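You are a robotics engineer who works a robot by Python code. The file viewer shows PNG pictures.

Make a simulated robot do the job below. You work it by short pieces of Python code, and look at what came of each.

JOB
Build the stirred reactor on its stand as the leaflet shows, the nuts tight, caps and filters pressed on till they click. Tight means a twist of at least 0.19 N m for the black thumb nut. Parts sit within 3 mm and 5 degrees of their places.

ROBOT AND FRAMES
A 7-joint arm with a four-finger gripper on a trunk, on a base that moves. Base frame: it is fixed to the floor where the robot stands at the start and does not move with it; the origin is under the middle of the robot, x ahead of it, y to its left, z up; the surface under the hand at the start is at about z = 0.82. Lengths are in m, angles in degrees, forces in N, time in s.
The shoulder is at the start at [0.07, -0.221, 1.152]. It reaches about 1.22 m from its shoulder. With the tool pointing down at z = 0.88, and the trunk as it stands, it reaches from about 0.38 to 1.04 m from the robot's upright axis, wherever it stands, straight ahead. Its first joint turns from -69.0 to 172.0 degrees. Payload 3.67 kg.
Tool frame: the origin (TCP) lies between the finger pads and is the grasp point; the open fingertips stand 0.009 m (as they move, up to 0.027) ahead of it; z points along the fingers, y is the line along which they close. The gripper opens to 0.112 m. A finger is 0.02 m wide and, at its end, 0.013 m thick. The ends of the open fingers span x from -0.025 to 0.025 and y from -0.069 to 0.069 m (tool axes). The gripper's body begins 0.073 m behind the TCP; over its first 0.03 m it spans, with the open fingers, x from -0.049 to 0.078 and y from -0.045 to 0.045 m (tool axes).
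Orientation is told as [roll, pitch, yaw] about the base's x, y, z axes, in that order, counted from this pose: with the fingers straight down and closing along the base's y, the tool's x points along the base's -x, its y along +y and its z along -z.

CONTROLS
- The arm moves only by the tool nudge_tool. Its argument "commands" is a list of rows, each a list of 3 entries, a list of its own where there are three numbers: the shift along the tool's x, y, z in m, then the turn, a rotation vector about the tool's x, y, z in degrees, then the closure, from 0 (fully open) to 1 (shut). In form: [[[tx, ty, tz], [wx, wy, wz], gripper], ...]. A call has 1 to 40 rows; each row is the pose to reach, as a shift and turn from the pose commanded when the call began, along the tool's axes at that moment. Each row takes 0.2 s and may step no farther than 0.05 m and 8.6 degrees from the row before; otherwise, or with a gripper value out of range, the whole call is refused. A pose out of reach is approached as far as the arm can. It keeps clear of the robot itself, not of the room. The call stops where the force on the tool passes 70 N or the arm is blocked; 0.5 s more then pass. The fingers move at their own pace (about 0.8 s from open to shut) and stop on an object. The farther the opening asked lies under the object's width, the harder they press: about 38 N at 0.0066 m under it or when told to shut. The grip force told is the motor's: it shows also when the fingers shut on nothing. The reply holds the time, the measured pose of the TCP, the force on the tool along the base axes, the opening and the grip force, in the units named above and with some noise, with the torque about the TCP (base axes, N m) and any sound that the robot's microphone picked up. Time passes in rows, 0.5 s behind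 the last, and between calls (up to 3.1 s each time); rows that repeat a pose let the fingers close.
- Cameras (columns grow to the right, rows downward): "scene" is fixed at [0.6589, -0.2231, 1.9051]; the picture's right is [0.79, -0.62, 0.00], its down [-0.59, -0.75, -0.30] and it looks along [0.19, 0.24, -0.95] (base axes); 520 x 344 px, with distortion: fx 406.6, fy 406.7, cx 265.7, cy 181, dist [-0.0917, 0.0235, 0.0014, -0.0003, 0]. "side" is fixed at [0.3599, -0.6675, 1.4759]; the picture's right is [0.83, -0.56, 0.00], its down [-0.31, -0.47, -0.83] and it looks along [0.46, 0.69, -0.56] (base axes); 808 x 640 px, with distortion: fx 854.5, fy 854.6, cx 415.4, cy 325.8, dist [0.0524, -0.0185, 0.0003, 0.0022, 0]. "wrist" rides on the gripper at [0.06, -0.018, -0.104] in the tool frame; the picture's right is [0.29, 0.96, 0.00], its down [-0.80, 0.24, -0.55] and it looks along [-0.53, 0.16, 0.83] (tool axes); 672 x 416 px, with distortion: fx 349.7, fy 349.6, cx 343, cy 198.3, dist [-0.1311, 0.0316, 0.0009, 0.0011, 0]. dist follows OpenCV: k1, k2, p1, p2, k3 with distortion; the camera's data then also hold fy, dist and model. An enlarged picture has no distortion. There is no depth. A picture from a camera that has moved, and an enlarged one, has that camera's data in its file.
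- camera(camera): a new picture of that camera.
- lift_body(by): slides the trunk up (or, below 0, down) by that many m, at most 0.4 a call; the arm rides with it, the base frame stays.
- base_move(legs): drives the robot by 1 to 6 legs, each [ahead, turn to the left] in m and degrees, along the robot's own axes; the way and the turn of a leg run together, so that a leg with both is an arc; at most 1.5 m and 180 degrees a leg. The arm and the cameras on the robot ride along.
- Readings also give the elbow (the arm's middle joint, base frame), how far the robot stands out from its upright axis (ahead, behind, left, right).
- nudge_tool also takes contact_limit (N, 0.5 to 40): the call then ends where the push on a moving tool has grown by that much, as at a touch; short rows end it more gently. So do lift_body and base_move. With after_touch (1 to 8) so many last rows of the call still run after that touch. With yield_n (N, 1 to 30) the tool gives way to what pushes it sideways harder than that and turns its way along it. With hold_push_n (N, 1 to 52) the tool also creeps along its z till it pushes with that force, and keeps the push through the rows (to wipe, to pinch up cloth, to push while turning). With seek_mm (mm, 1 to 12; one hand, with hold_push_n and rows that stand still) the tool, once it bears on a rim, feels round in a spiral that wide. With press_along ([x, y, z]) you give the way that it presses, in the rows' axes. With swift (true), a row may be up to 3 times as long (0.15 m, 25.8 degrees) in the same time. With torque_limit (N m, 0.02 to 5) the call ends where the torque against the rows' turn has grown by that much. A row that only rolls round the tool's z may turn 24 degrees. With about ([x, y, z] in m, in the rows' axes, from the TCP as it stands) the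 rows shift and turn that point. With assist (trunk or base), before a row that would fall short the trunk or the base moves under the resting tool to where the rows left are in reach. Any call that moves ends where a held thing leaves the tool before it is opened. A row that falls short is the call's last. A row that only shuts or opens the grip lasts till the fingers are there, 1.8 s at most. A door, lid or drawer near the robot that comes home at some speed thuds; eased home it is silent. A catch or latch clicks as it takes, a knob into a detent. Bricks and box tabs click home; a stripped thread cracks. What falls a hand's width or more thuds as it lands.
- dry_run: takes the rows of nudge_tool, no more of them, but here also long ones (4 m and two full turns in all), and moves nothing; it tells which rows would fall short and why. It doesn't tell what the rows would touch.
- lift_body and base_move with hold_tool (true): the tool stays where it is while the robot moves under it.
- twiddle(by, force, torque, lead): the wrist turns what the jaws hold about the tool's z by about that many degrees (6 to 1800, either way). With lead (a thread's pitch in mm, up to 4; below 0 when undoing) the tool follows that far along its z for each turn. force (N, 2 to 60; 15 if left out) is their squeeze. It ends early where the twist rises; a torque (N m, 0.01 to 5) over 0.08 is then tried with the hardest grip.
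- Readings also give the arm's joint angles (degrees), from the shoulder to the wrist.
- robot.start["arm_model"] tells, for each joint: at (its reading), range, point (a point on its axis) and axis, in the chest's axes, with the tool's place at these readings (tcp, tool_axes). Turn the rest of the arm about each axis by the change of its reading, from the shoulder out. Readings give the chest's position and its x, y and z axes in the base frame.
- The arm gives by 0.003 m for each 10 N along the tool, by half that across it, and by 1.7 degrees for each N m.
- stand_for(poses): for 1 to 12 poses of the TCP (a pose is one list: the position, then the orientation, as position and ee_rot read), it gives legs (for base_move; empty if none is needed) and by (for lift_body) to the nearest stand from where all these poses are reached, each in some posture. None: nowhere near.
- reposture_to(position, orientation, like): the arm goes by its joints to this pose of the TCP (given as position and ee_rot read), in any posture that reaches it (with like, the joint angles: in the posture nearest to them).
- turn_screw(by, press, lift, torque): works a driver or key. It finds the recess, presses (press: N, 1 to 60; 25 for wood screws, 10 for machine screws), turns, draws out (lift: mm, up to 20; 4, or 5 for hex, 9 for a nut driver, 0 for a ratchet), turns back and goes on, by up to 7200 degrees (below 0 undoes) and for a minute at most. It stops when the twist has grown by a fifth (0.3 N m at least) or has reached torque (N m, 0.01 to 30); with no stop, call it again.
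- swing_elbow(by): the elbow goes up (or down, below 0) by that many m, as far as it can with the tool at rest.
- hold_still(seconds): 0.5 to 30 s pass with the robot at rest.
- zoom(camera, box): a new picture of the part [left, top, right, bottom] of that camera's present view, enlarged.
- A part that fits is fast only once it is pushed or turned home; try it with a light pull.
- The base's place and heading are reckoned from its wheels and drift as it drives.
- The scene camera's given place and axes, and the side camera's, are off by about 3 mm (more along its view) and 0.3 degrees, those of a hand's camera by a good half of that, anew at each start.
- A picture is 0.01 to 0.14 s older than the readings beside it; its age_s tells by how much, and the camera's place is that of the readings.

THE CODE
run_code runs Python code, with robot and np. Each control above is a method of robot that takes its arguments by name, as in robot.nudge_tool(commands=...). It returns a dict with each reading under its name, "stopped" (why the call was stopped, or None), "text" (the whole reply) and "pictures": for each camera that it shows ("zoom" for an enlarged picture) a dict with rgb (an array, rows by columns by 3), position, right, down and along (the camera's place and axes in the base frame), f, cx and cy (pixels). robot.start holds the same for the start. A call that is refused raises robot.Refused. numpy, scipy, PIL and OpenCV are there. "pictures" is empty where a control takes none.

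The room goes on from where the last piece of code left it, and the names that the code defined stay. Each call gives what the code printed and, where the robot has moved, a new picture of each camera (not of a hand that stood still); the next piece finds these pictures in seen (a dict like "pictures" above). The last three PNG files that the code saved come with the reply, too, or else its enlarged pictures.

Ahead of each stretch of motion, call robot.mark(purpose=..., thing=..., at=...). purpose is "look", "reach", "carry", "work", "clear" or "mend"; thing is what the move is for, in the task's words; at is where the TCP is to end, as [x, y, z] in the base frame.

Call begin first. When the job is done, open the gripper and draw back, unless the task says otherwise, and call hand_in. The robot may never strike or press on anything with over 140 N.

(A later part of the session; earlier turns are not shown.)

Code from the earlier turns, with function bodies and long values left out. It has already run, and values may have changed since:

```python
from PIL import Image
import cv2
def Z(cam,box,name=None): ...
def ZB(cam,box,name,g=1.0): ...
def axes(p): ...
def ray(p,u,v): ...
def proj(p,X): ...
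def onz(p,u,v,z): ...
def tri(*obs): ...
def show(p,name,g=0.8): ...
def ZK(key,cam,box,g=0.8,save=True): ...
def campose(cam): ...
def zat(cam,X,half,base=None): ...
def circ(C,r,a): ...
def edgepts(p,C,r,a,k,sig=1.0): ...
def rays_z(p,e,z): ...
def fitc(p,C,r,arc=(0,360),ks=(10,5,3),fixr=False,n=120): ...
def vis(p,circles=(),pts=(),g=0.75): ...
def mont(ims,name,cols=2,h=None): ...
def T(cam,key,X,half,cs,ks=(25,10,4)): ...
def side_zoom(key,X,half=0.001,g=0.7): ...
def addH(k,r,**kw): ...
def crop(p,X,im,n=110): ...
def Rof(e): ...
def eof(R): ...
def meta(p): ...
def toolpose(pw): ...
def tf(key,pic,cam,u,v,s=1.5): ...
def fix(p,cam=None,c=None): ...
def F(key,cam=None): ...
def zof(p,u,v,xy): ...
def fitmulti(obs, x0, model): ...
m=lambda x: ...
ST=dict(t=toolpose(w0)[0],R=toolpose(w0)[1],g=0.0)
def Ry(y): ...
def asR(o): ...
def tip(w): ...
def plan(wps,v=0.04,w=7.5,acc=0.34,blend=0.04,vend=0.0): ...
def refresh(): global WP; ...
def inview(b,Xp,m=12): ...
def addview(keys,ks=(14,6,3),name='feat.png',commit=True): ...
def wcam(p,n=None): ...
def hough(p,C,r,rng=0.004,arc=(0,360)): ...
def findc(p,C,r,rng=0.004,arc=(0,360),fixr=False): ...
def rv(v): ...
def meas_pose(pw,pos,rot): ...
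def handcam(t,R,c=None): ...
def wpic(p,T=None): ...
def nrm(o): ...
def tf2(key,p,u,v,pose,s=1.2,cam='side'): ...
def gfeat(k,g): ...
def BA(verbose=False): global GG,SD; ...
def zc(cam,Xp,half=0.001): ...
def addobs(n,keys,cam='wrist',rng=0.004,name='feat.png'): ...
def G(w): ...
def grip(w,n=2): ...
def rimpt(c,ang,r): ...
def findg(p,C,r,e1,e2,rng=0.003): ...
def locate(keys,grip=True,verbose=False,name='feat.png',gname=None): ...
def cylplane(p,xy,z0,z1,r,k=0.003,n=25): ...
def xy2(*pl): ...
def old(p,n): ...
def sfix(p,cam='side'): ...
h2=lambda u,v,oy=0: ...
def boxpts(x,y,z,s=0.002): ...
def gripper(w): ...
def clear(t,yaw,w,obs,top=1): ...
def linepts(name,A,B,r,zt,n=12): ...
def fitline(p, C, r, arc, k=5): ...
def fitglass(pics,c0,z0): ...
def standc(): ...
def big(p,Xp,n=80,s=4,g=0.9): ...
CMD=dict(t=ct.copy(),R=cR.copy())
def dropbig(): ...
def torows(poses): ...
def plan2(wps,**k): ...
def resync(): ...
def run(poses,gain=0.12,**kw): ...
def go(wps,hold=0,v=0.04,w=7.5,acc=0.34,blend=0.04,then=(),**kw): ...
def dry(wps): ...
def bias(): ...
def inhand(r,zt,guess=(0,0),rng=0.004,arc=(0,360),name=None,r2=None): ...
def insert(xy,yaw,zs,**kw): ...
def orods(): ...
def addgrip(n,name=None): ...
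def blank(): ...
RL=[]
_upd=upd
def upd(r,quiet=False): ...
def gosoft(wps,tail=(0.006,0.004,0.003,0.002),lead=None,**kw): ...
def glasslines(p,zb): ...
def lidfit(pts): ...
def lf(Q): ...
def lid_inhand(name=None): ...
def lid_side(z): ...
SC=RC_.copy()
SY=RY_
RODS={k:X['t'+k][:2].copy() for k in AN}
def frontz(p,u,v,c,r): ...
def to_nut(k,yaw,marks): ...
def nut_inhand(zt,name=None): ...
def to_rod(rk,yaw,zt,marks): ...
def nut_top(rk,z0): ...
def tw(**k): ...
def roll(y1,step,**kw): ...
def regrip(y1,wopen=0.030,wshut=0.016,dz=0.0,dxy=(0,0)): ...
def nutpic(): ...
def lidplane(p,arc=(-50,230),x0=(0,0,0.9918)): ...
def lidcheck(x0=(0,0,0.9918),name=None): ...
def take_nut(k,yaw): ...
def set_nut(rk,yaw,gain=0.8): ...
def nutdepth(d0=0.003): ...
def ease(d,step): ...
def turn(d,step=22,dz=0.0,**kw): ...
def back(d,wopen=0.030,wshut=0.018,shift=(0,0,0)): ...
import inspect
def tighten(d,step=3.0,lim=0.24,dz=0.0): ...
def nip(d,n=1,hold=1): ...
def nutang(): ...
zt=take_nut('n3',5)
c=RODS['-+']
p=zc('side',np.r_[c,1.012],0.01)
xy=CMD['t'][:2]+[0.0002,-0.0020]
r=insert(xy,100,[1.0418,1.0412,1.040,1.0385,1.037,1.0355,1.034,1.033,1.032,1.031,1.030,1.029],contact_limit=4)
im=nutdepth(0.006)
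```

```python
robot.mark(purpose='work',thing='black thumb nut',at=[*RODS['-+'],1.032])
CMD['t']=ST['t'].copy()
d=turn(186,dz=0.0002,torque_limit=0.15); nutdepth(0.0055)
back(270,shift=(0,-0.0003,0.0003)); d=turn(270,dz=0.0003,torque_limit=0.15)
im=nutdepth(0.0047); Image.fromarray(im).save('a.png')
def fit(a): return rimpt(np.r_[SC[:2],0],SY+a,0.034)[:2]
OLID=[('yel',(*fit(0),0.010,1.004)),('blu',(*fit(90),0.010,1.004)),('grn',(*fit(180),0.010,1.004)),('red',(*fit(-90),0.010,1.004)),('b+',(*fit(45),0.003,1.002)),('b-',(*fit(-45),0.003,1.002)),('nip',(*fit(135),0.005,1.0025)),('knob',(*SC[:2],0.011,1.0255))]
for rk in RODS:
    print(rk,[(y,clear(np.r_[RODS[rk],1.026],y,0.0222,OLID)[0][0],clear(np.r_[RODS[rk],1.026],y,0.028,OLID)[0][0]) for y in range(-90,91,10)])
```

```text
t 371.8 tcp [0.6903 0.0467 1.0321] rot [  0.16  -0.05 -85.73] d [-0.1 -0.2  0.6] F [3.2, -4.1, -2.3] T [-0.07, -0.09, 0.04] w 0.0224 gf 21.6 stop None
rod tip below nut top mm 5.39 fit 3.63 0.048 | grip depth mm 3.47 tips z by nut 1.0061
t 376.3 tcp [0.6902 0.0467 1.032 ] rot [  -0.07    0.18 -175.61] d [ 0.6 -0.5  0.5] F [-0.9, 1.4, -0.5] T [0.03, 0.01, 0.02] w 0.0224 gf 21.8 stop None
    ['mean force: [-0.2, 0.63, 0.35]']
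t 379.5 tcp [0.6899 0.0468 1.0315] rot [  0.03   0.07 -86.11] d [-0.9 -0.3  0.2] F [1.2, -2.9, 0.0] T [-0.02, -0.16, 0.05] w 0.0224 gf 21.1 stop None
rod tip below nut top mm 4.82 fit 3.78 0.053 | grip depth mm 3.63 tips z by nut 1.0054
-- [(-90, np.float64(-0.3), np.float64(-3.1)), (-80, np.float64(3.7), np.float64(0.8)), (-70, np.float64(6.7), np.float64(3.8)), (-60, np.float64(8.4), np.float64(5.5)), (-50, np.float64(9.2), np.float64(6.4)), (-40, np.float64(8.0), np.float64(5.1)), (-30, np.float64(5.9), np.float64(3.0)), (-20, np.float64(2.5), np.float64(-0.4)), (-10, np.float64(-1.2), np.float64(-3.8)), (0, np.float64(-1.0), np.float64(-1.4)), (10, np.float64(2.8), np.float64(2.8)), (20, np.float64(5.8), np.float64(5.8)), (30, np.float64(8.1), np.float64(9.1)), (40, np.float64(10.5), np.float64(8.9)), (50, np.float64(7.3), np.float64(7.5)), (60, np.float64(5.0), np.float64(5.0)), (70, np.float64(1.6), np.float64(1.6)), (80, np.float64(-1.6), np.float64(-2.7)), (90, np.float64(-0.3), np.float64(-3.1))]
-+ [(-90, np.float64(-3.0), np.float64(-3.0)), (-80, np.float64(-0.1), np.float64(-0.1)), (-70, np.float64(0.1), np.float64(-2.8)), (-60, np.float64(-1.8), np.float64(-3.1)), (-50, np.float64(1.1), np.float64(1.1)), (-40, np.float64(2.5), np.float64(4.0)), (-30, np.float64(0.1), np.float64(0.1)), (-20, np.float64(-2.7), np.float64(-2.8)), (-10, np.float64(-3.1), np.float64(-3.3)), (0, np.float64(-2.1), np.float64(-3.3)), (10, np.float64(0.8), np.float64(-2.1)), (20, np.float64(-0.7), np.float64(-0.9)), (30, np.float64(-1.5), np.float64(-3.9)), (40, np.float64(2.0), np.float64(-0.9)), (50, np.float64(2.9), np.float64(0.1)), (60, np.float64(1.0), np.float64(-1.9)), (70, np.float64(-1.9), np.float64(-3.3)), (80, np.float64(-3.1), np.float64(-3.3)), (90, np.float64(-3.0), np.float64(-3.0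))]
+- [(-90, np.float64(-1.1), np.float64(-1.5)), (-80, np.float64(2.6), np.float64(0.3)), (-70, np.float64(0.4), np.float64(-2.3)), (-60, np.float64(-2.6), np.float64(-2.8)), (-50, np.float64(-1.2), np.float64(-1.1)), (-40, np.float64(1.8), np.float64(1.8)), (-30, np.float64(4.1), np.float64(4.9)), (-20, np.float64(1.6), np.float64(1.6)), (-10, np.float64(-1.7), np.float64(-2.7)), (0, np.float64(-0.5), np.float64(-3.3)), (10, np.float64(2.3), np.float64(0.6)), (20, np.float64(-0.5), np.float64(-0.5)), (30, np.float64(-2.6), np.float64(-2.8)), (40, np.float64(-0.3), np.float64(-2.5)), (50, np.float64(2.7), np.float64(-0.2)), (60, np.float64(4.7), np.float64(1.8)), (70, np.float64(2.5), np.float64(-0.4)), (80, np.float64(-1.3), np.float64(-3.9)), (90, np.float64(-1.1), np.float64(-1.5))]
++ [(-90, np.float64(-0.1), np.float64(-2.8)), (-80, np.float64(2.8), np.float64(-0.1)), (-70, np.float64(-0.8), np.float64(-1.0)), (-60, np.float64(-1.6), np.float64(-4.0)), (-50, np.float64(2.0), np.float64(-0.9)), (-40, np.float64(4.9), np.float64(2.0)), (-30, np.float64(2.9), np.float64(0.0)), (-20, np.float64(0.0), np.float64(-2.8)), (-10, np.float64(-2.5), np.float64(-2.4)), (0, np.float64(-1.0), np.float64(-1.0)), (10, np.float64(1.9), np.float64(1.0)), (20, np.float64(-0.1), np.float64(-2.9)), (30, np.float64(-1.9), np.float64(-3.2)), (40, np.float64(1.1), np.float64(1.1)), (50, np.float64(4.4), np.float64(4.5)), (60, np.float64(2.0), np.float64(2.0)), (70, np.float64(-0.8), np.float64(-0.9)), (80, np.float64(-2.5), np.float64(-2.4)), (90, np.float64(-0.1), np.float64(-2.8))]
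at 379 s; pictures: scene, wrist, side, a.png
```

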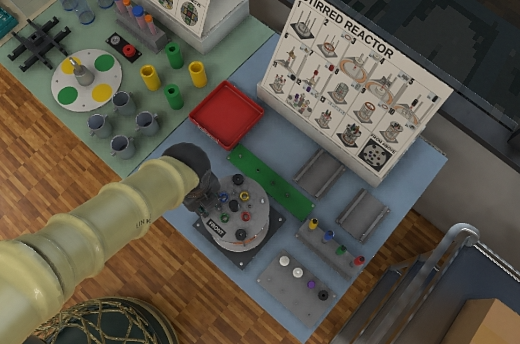

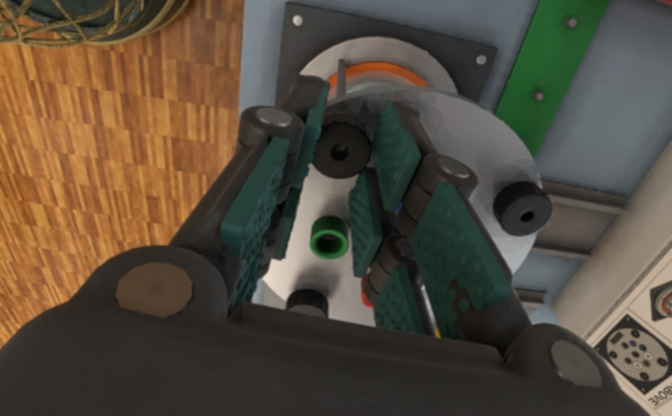

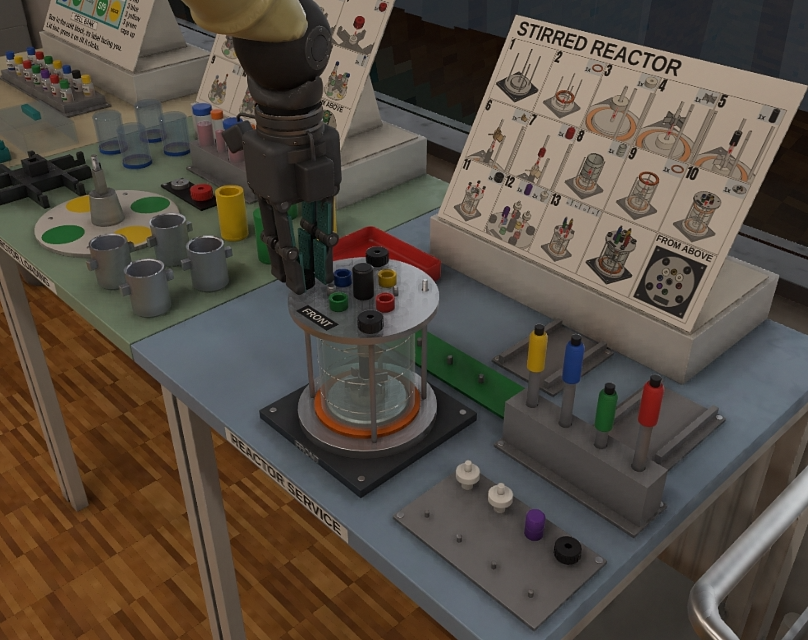

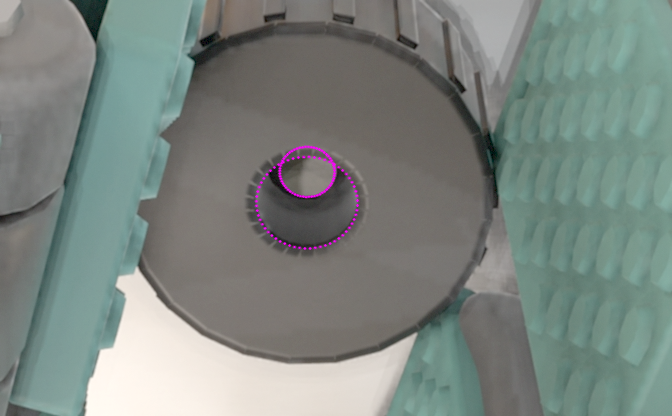

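```python
back(270,shift=(0.0002,-0.0005,0.0002)); d=turn(270,dz=0.0002,torque_limit=0.15)
nutdepth(0.004)
back(270,shift=(0,0,0.0002)); d=turn(270,step=16,dz=0.0002,torque_limit=0.15); print(d)
im=nutdepth(0.0034); Image.fromarray(im).save('a.png')
print(lidcheck(name='b.png'))
```

```text
t 383.6 tcp [0.6905 0.0468 1.0321] rot [   0.     -0.06 -175.66] d [ 0.7 -0.4 -0.5] F [-0.7, 1.1, 0.7] T [-0.01, -0.01, -0.04] w 0.0229 gf 22.3 stop None
    ['mean force: [-0.18, 0.15, 0.25]']
t 386.8 tcp [0.6906 0.046  1.0321] rot [  0.1   -0.26 -85.79] d [ 1.9 -1.6 -0.1] F [-2.4, 3.5, -0.3] T [0.01, -0.01, 0.01] w 0.0229 gf 21.7 stop None
rod tip below nut top mm 4.33 fit 3.95 0.019 | grip depth mm 2.06 tips z by nut 1.0065
t 391.2 tcp [0.6895 0.0467 1.0322] rot [  -0.09    0.15 -175.8 ] d [ 0.7 -0.9 -0.7] F [-0.6, 0.0, -0.7] T [0.07, 0.03, -0.02] w 0.0223 gf 22.4 stop None
    ['mean force: [-0.05, 0.83, -0.17]']
t 395.3 tcp [0.6903 0.0462 1.0316] rot [  0.02   0.07 -86.09] d [ 1.1 -1.1 -0.3] F [-0.6, -2.0, 0.1] T [0.04, 0.03, 0.02] w 0.0223 gf 21.6 stop None
270
rod tip below nut top mm 3.5 fit 3.92 0.036 | grip depth mm 2.09 tips z by nut 1.0056
lid tilt deg (up toward +x,+y) [-0.0117 -0.0673] centre z 0.991982447727257 res px 0.6021661019770403 {'--': 0.9921, '-+': 0.9919, '+-': 0.992, '++': 0.9919}
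[-0.0002 -0.0012  0.992 ]
at 395 s; pictures: scene, wrist, side, a.png, b.png
```

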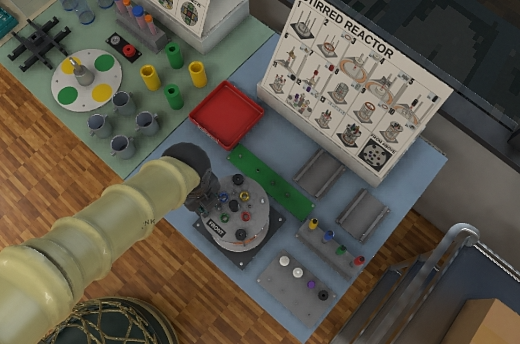

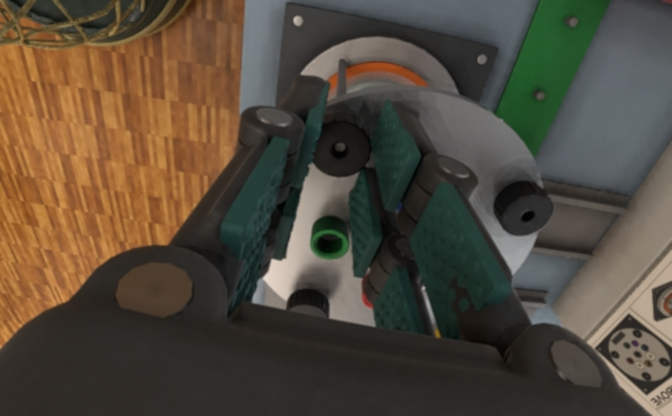

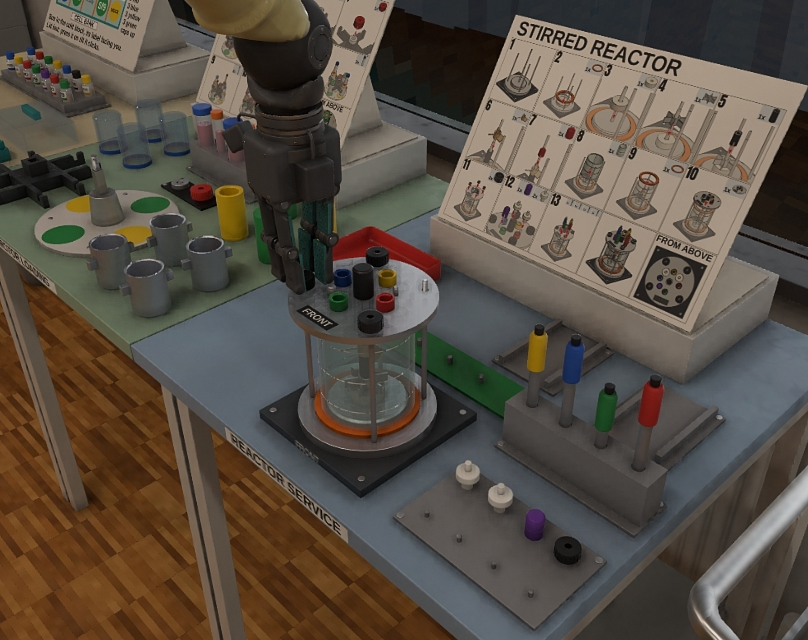

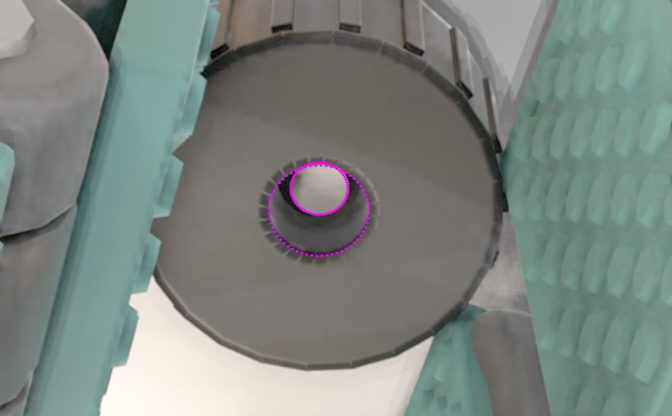

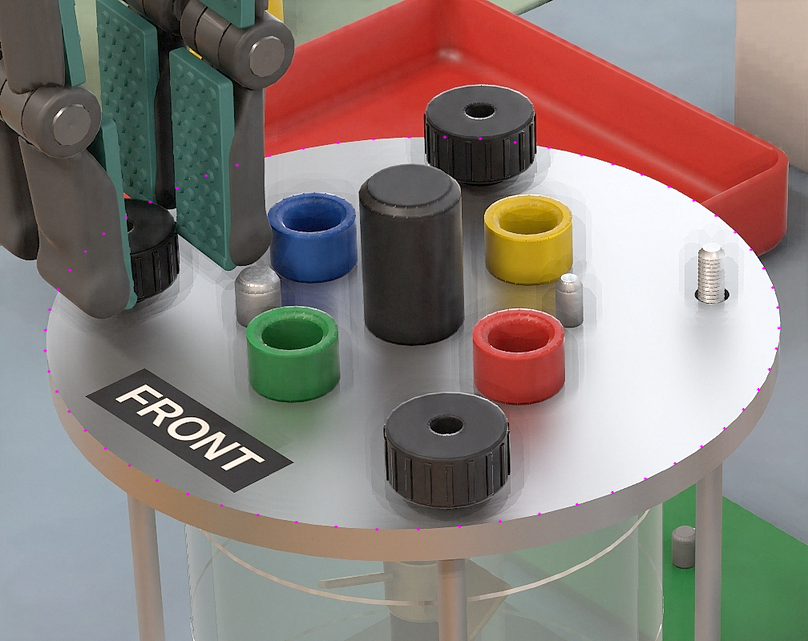

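```python
back(166,wshut=0.014,shift=(0.0001,0,-0.0004))
pa=nutang(); nutdepth(0.0035)
d=tighten(160,step=4,lim=0.26)
pb=nutang()
nutdepth(0.0033)
Image.fromarray(np.hstack([vis(pa,g=0.5),vis(pb,g=0.5)])).save('a.png')
print(lidcheck())
```

```text
t 398.6 tcp [0.69   0.0468 1.0328] rot [-0.21 -0.13 80.27] d [ 0.2 -0.4 -0.9] F [1.2, -0.3, 1.5] T [0.02, 0.02, 0.04] w 0.0219 gf 28.9 stop None
    ['mean force: [-0.22, 0.57, 0.31]']
rod tip below nut top mm 3.31 fit 3.88 0.037 | grip depth mm 1.49 tips z by nut 1.006
t 402.7 tcp [0.6906 0.0456 1.0344] rot [ 0.24  0.19 11.8 ] d [ 0.5  0.7 -0.9] F [0.6, 0.8, 1.6] T [0.01, -0.04, 0.01] w 0.0135 gf 0.1 stop stopped in row 19: the held thing left the tool; the commanded pose is now the measured one
    ['stopped in row 19: the held thing left the tool; the commanded pose is now the measured one']
turned 68.5 | stopped in row 19: the held thing left the tool; the commanded pose is now the measured one | ['ft_torque: [0.01, -0.04, 0.01]']
rod tip below nut top mm 3.4 fit 3.92 0.018 | grip depth mm 0.54 tips z by nut 1.0071
lid tilt deg (up toward +x,+y) [ 0.0226 -0.1373] centre z 0.9919677825737676 res px 0.5464083101131665 {'--': 0.9921, '-+': 0.9918, '+-': 0.9921, '++': 0.9919}
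[ 0.0004 -0.0024  0.992 ]
at 403 s; pictures: scene, wrist, side, a.png
```

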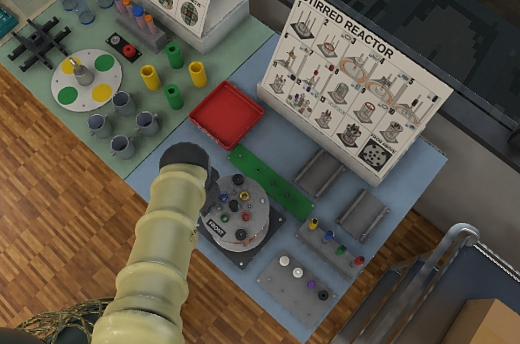

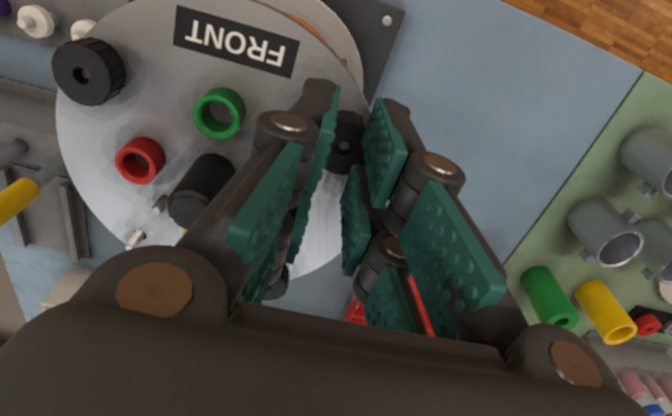

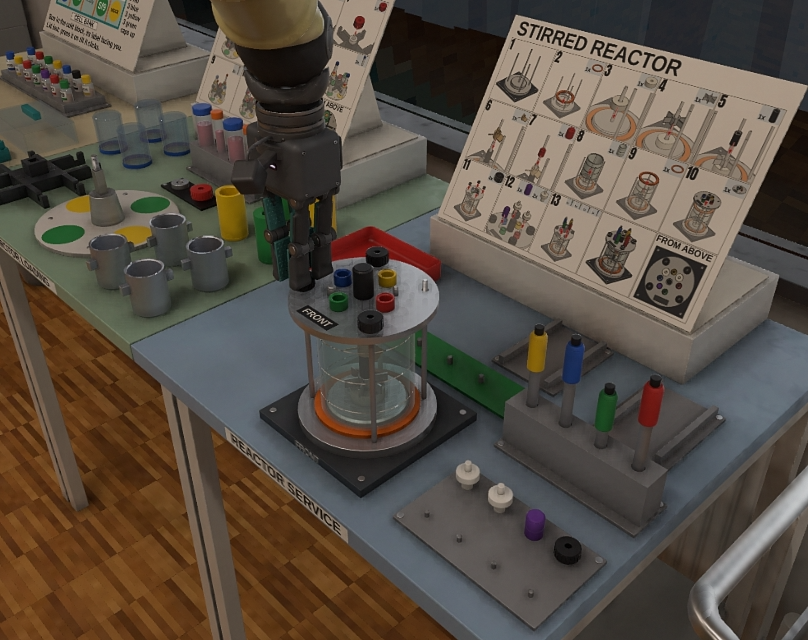

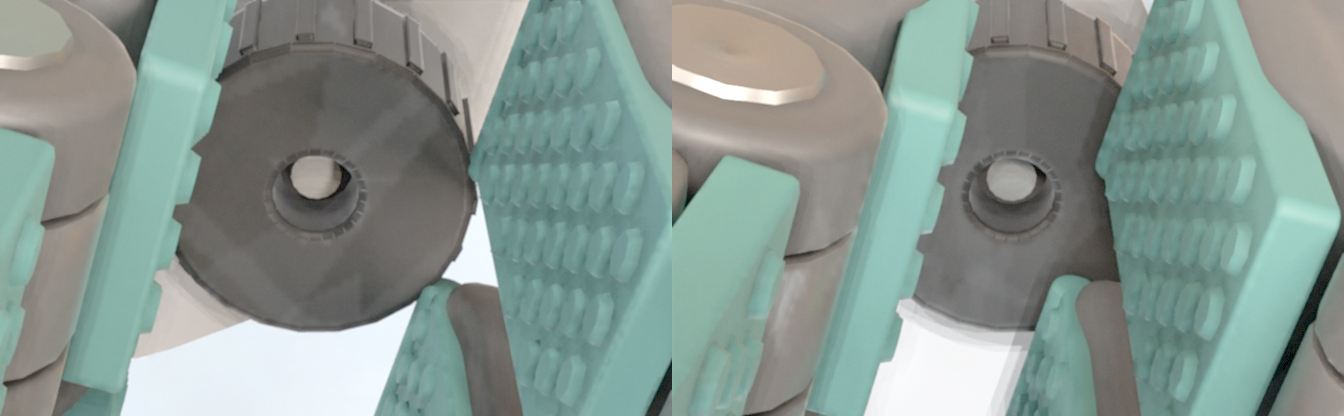

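```python
def nutoff(rk,z=1.0075):
    C0=np.r_[RODS[rk],z]; p=zc('wrist',C0,0.016); C,r,e=findc(p,C0,0.00335,0.003); print('nut seen off by',np.round((C-C0)*1000,2),round(r*2000,2),round(e,3),'| hand-rod',np.round((ST['t'][:2]-RODS[rk])*1000,2)); return C-C0
resync(); print(CMD['t'],eof(CMD['R']))
nutoff('-+'); n=locate([],name=None); nutoff('-+'); blank()
```

```text
[0.6906 0.0456 1.0344] [ 0.      0.     11.5303]
nut seen off by [-0.28 -0.25  0.  ] 6.67 0.035 | hand-rod [ 0.29 -1.96]

side screws 3 [-1.1 -1. ]
cost 105.5 n 313 wrist [ 1.7979 -0.3712  0.6878] [-0.2168 -0.103  -0.0833] sd [0.09 0.36 0.54]
plate screw [ 0.8375 -0.122   0.8257] pose errs {36: [np.float64(-0.0), np.float64(0.1), np.float64(-0.1)], 37: [np.float64(-0.2), np.float64(0.5), np.float64(0.4)], 38: [np.float64(0.0), np.float64(-0.2), np.float64(-0.3)], 39: [np.float64(-0.1), np.float64(0.1), np.float64(0.1)]}
tool [0.6905 0.0457 1.0346] [ 0.23  0.19 11.8 ]
nut seen off by [-0.34 -0.1   0.  ] 6.67 0.037 | hand-rod [ 0.17 -1.84]
at 403 s; pictures: none.png
```

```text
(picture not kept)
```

```python
robot.mark(purpose='mend',thing='black thumb nut',at=[*RODS['-+'],1.0312])
y=eof(CMD['R'])[2]; R0=asR(y); t0=CMD['t'].copy(); t1=t0+[-0.0002,0.0014,-0.0034]
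r=run([(t0,R0,G(0.030)),(0.5*(t0+t1),R0,G(0.030)),(t1,R0,G(0.030)),(t1,R0,G(0.030)),(t1,R0,G(0.018))],gain=0)
nutdepth(0.0034)
Image.fromarray(vis(nutang(),g=0.5)).save('a.png')
```

```text
t 404.8 tcp [0.691  0.0469 1.0317] rot [0.34 0.02 6.14] d [ 0.3 -0.6 -1.2] F [-2.1, -1.1, 0.6] T [-0.03, 0.03, 0.1] w 0.0229 gf 21.5 stop None
    ['mean force: [-0.57, -0.05, 0.27]']
    err [ 0.5 -0.1  0.7] [0.34 0.04 6.14]
rod tip below nut top mm 3.42 fit 3.96 0.02 | grip depth mm 1.84 tips z by nut 1.0058
at 405 s; pictures: scene, wrist, side, a.png
```

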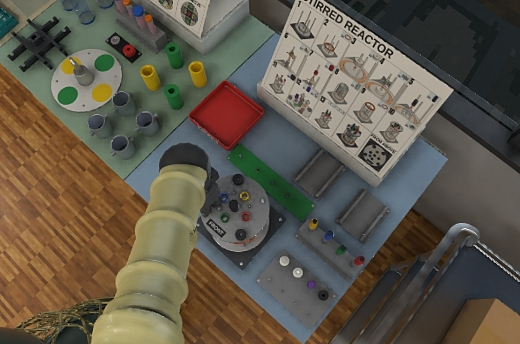

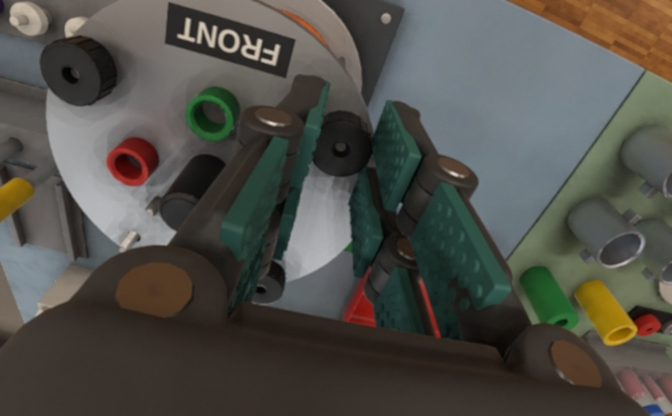

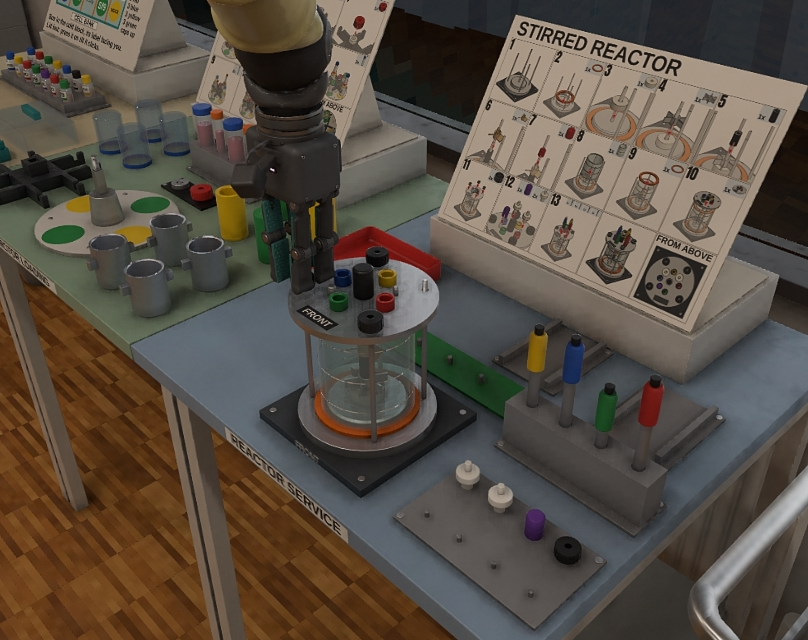

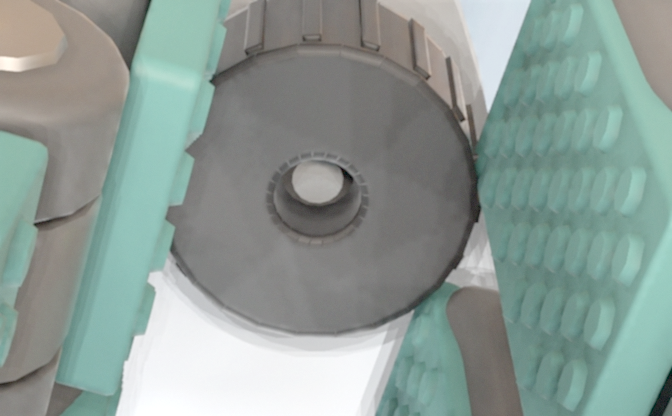

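```python
print(y,eof(R0),eof(CMD['R']),eof(ST['R'])); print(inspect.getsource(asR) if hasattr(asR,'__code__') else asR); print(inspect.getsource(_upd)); print(r['text']); print([ (q.get('ee_rot'),q.get('joint angles')) for q in RL[-3:]])
```

```text
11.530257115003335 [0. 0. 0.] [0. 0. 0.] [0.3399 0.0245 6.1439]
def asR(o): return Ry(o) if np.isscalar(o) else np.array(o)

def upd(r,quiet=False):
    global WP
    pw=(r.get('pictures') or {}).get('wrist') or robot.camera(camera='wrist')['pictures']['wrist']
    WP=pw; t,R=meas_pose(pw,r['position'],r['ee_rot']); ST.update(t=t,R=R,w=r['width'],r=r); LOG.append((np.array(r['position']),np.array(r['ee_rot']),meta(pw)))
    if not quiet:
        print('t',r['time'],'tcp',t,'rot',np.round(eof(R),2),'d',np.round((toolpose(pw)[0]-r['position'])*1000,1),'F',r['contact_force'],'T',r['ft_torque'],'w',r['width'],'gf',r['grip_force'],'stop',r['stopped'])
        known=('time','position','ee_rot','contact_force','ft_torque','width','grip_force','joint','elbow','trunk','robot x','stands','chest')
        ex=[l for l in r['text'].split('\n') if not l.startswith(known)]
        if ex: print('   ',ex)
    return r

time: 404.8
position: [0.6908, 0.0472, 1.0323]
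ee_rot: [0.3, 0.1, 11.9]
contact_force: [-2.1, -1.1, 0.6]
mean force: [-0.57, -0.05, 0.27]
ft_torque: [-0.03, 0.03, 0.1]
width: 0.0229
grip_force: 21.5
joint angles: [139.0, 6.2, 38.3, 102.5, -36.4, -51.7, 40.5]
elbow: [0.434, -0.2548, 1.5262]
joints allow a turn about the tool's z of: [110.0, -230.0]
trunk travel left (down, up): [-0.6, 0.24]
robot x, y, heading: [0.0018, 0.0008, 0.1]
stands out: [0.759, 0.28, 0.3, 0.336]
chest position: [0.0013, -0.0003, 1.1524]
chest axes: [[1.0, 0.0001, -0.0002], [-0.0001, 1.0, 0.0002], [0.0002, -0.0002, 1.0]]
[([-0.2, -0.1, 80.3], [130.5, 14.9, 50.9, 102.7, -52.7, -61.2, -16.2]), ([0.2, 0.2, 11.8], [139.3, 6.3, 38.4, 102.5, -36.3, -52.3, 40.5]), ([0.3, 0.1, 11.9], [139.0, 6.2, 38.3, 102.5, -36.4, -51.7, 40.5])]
at 405 s; pictures: none, as the robot has not moved
```

```python
R0=np.diag([-1.,1.,-1.])
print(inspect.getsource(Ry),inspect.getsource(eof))
_upd(r); print(eof(CMD['R']),CMD['t'])
import types
used=set()
for nm,fn in list(globals().items()):
    if isinstance(fn,types.FunctionType) and fn.__module__==Ry.__module__:
        import dis
        st=[fn.__code__]
        while st:
            co=st.pop(); used|={i.argval for i in dis.get_instructions(co) if i.opname=='LOAD_GLOBAL'}; st+=[k for k in co.co_consts if isinstance(k,types.CodeType)]
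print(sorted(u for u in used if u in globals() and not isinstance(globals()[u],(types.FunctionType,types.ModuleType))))
nutdepth(0.0034); blank()
```

```text
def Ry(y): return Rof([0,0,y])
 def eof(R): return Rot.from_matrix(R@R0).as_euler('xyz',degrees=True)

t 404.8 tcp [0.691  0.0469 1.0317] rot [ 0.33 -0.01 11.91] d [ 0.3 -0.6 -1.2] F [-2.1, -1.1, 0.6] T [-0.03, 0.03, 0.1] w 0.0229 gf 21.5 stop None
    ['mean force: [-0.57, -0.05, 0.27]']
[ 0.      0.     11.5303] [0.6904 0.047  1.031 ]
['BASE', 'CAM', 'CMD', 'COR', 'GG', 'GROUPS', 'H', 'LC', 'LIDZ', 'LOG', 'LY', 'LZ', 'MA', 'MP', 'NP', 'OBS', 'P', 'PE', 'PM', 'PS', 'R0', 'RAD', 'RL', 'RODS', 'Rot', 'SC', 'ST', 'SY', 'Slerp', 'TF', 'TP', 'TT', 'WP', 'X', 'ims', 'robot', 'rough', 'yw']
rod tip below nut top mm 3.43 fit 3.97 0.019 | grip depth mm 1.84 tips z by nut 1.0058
at 405 s; pictures: none.png
```

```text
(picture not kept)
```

```python
robot.mark(purpose='work',thing='black thumb nut',at=[*RODS['-+'],1.031])
d=tighten(100,step=4,lim=0.19,dz=0.0006)
nutdepth(0.0033)
Image.fromarray(vis(nutang(),g=0.5)).save('a.png')
print(lidcheck())
```

```text
t 409.3 tcp [0.6902 0.0475 1.0312] rot [  0.02   0.17 -34.64] d [ 1.2 -0.  -0.1] F [-2.6, 0.5, 0.6] T [0.01, 0.06, -0.07] w 0.0221 gf 19.6 stop stopped in row 13: the torque grew by the amount asked; the commanded pose is now the measured one
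    ['stopped in row 13: the torque grew by the amount asked; the commanded pose is now the measured one']
turned 46.6 | stopped in row 13: the torque grew by the amount asked; the commanded pose is now the measured one | ['ft_torque: [0.01, 0.06, -0.07]', 'stopped in row 13: the torque grew by the amount asked; the commanded pose is now the measured one']
rod tip below nut top mm 3.25 fit 3.95 0.02 | grip depth mm 3.16 tips z by nut 1.0043
lid tilt deg (up toward +x,+y) [ 0.0497 -0.1422] centre z 0.9919387361096494 res px 0.49850000013128737 {'--': 0.9921, '-+': 0.9918, '+-': 0.9921, '++': 0.9919}
[ 0.0009 -0.0025  0.9919]
at 409 s; pictures: scene, wrist, side, a.png
```

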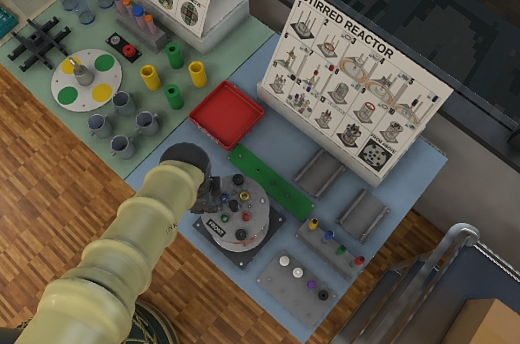

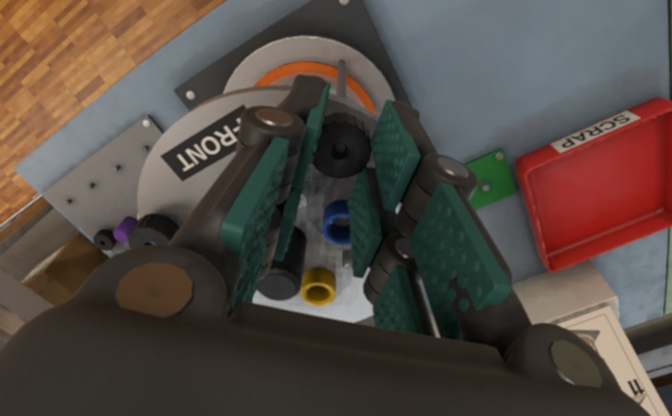

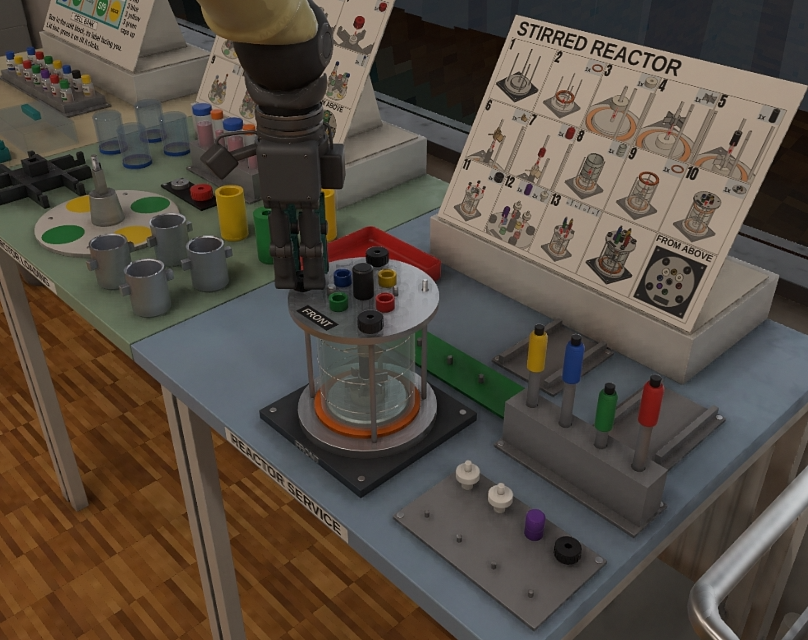

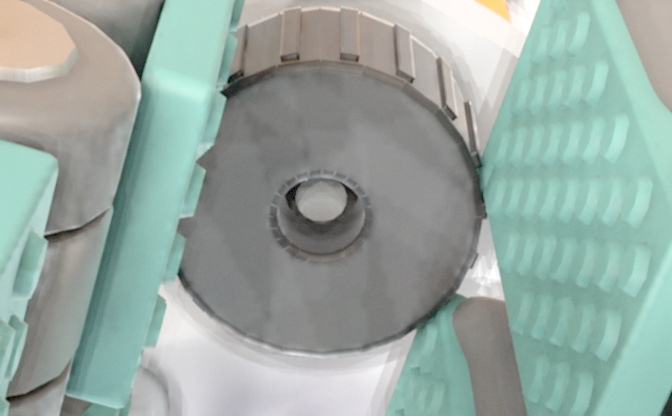

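```python
def deepgrip(yaw1,dz,dxy=(0,0),wopen=0.028,wshut=0.014):
    ta=CMD['t'].copy(); Ra=CMD['R'].copy(); Rb=asR(float(yaw1)); tm=ta+[dxy[0],dxy[1],0]; tb=tm+[0,0,dz]
    da=((eof(Ra)[2]-yaw1+180)%360-180); k=max(1,int(np.ceil(abs(da)/20)))
    ps=[(ta,Ra,G(wopen))]+[(tm,Ra@rv(np.radians([0,0,da*(i+1)/k])),G(wopen)) for i in range(k)]
    Rb=ps[-1][1]; ps+=[(0.5*(tm+tb),Rb,G(wopen)),(tb,Rb,G(wopen)),(tb,Rb,G(wopen)),(tb,Rb,G(wshut))]
    return run(ps,gain=0)
def ribang(p=None):
    """angle of the nut's ribs in the base frame, modulo their pitch"""
    zt=ST['t'][2]-1.0075; C0=ST['t']+ST['R']@[0,0,zt]; p=zc('wrist',C0,0.016); C,r_,e=findc(p,C0,0.00335,0.003)
    g=cv2.cvtColor(p['rgb'],cv2.COLOR_RGB2GRAY).astype(np.float32); o=p['position']; a0=np.arctan2(o[1]-C[1],o[0]-C[0])
    A=a0+np.radians(np.arange(-35,45,0.25)); prof=0
    for dz in(0.002,0.003,0.004,0.005):
        Q=np.c_[C[0]+0.0123*np.cos(A),C[1]+0.0123*np.sin(A),np.full(len(A),C[2]-dz)]; u=proj(p,Q)
        prof=prof+cv2.remap(g,u[:,0].astype(np.float32)[None],u[:,1].astype(np.float32)[None],cv2.INTER_LINEAR)[0]
    return np.degrees(A),prof,p
print([ (yy,clear(np.r_[RODS['-+'],1.0285],yy,0.028,OLID)[0],clear(np.r_[RODS['-+'],1.0285],yy,0.0222,OLID)[0]) for yy in(-33,-36,-45,-50,-55)])
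resync(); r=deepgrip(-36,-0.003)
nutdepth(0.0033); pa=nutang()
d=tighten(16,step=1.6,lim=0.28); pb=nutang()
Image.fromarray(np.hstack([vis(pa,g=0.5),vis(pb,g=0.5)])).save('a.png')
```

```text
[(-33, (np.float64(1.0), 'nip'), (np.float64(0.8), 'nip')), (-36, (np.float64(2.2), 'nip'), (np.float64(1.4), 'nip')), (-45, (np.float64(3.0), 'blu'), (np.float64(3.0), 'blu')), (-50, (np.float64(1.1), 'blu'), (np.float64(1.1), 'blu')), (-55, (np.float64(-1.0), 'blu'), (np.float64(-0.8), 'blu'))]
t 411.3 tcp [0.6901 0.0477 1.0277] rot [  0.15   0.26 -35.59] d [ 1.5  0.4 -1.1] F [0.1, 1.0, 0.4] T [0.04, -0.01, 0.0] w 0.0221 gf 29.2 stop None
    ['mean force: [-0.36, -0.23, 0.13]']
    err [-0.5  0.2 -0.6] [0.27 0.12 0.41]
rod tip below nut top mm 3.25 fit 3.92 0.024 | grip depth mm 6.64 tips z by nut 1.0008
t 414.1 tcp [0.6898 0.0473 1.0278] rot [  0.12   0.13 -42.54] d [ 1.2 -0.4 -0.7] F [0.7, 0.4, -0.8] T [0.15, 0.02, -0.06] w 0.0221 gf 37.0 stop stopped in row 6: the torque grew by the amount asked; the commanded pose is now the measured one
    ['stopped in row 6: the torque grew by the amount asked; the commanded pose is now the measured one']
turned 6.9 | stopped in row 6: the torque grew by the amount asked; the commanded pose is now the measured one | ['ft_torque: [0.15, 0.02, -0.06]', 'stopped in row 6: the torque grew by the amount asked; the commanded pose is now the measured one']
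at 414 s; pictures: scene, wrist, side, a.png
```

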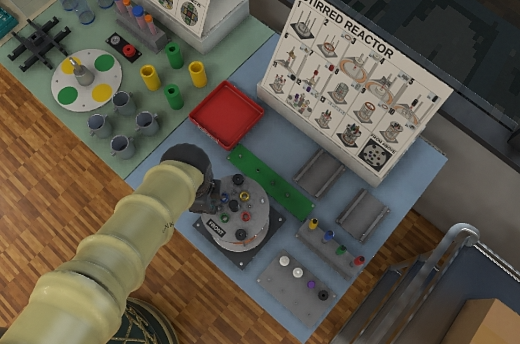

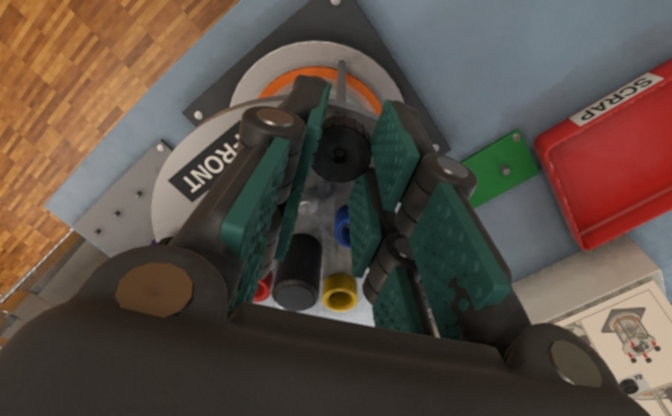

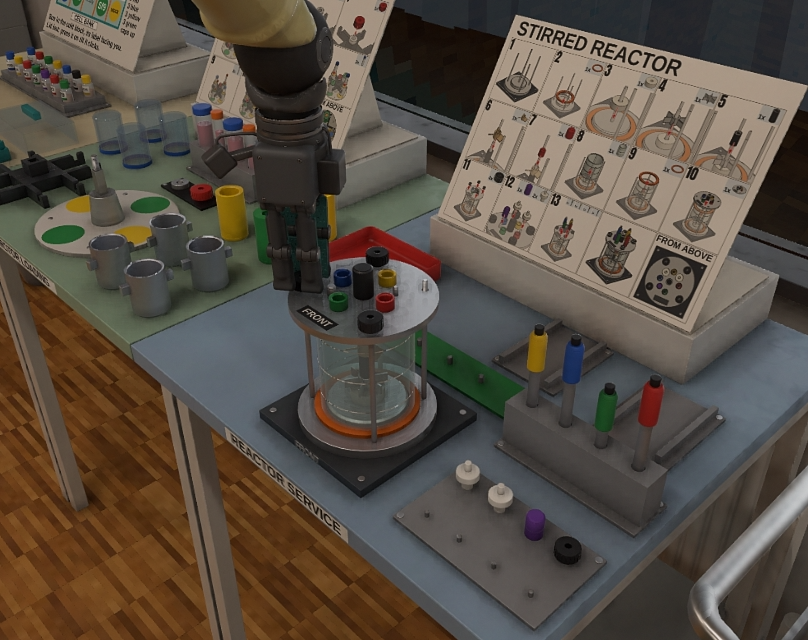

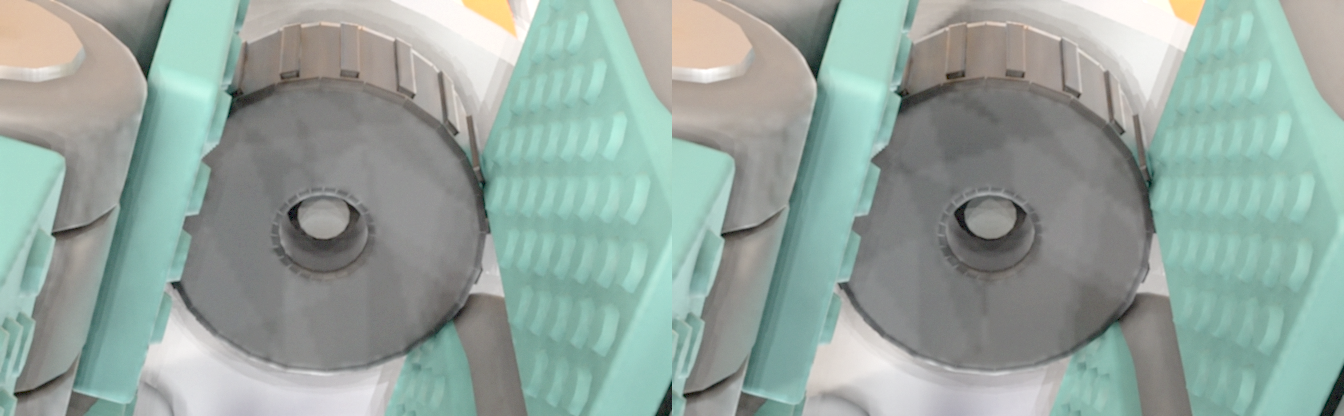

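```python
pa=pb; r=nip(2.2,1,0); pb=nutang()
Image.fromarray(np.hstack([vis(pa,g=0.5),vis(pb,g=0.5)])).save('a.png'); print(lidcheck())
```

```text
t 414.5 tcp [0.6895 0.0478 1.0277] rot [  0.09   0.15 -43.92] d [ 0.6  0.5 -1. ] F [0.4, -0.2, 0.0] T [-0.02, -0.06, 0.31] w 0.0221 gf 37.7 stop None
lid tilt deg (up toward +x,+y) [ 0.0411 -0.1358] centre z 0.9919346787166125 res px 0.49206949322926263 {'--': 0.9921, '-+': 0.9918, '+-': 0.992, '++': 0.9919}
[ 0.0007 -0.0024  0.9919]
at 414 s; pictures: scene, wrist, side, a.png
```

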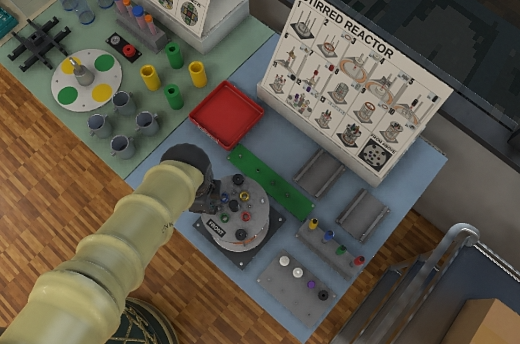

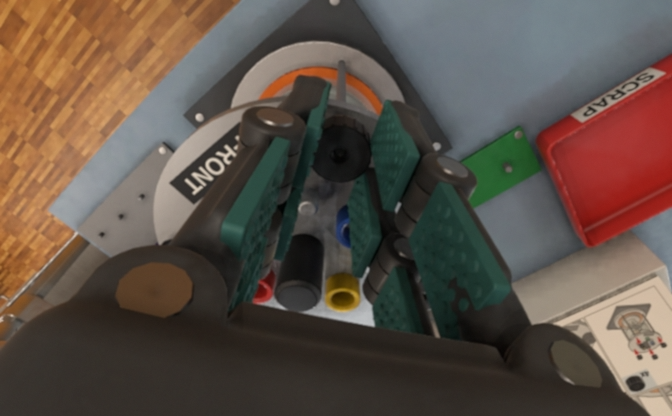

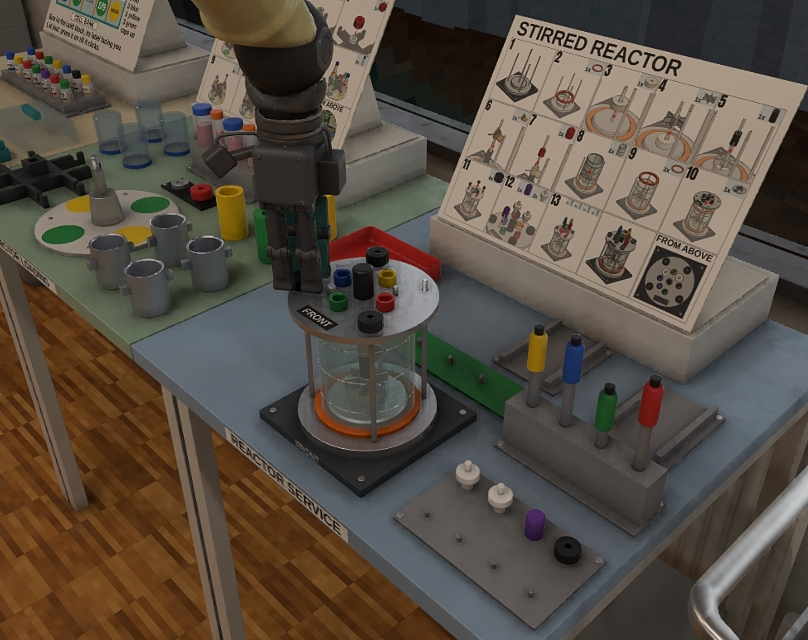

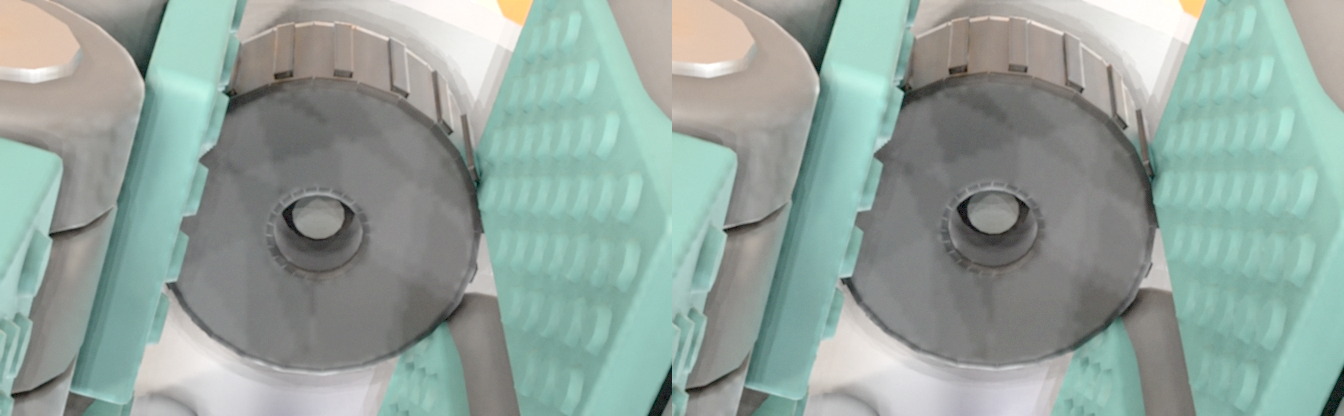

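```python
robot.mark(purpose='clear',thing='black thumb nut',at=[*RODS['-+'],1.078])
grip(0.030,1)
to_nut('n4',-75,['n4','scr'])
```

```text
t 415.0 tcp [0.6899 0.0465 1.0272] rot [  0.11   0.16 -44.5 ] d [ 1.1 -1.4 -1.4] F [1.3, 0.0, 0.6] T [-0.03, 0.02, -0.01] w 0.0299 gf 0.1 stop None
    ['mean force: [-0.49, 0.71, -0.07]']
t 419.8 tcp [ 0.7931 -0.2815  0.8763] rot [  0.01  -0.05 -74.44] d [ 0.6 -0.6 -0.1] F [-0.2, 0.1, 0.0] T [-0.01, -0.04, 0.03] w 0.0299 gf 0.0 stop None
    err [ 3.5  1.8 -2.7] [-0.04 -0.02  0.56]
n4 [-0.05  1.23  0.  ] 6.7 0.012 True | 
side screws 4 [2.5 1.4]
cost 108.2 n 318 wrist [ 1.7787 -0.359   0.7308] [-0.2149 -0.0973 -0.0823] sd [0.09 0.36 0.54]
plate screw [ 0.8375 -0.122   0.8257] pose errs {37: [np.float64(-0.2), np.float64(0.5), np.float64(0.4)], 38: [np.float64(0.0), np.float64(-0.2), np.float64(-0.3)], 39: [np.float64(-0.1), np.float64(0.1), np.float64(0.1)], 40: [np.float64(-0.2), np.float64(-0.7), np.float64(0.5)]}
tool [ 0.7929 -0.2823  0.8767] [  0.03  -0.08 -74.44]
bias [ 2.9372  0.8678 -1.9627] nut in tool [ 0.0004 -3.5145 35.818 ]
at 420 s; pictures: scene, wrist, side, 840_zoom.png, 841_zoom.png
```

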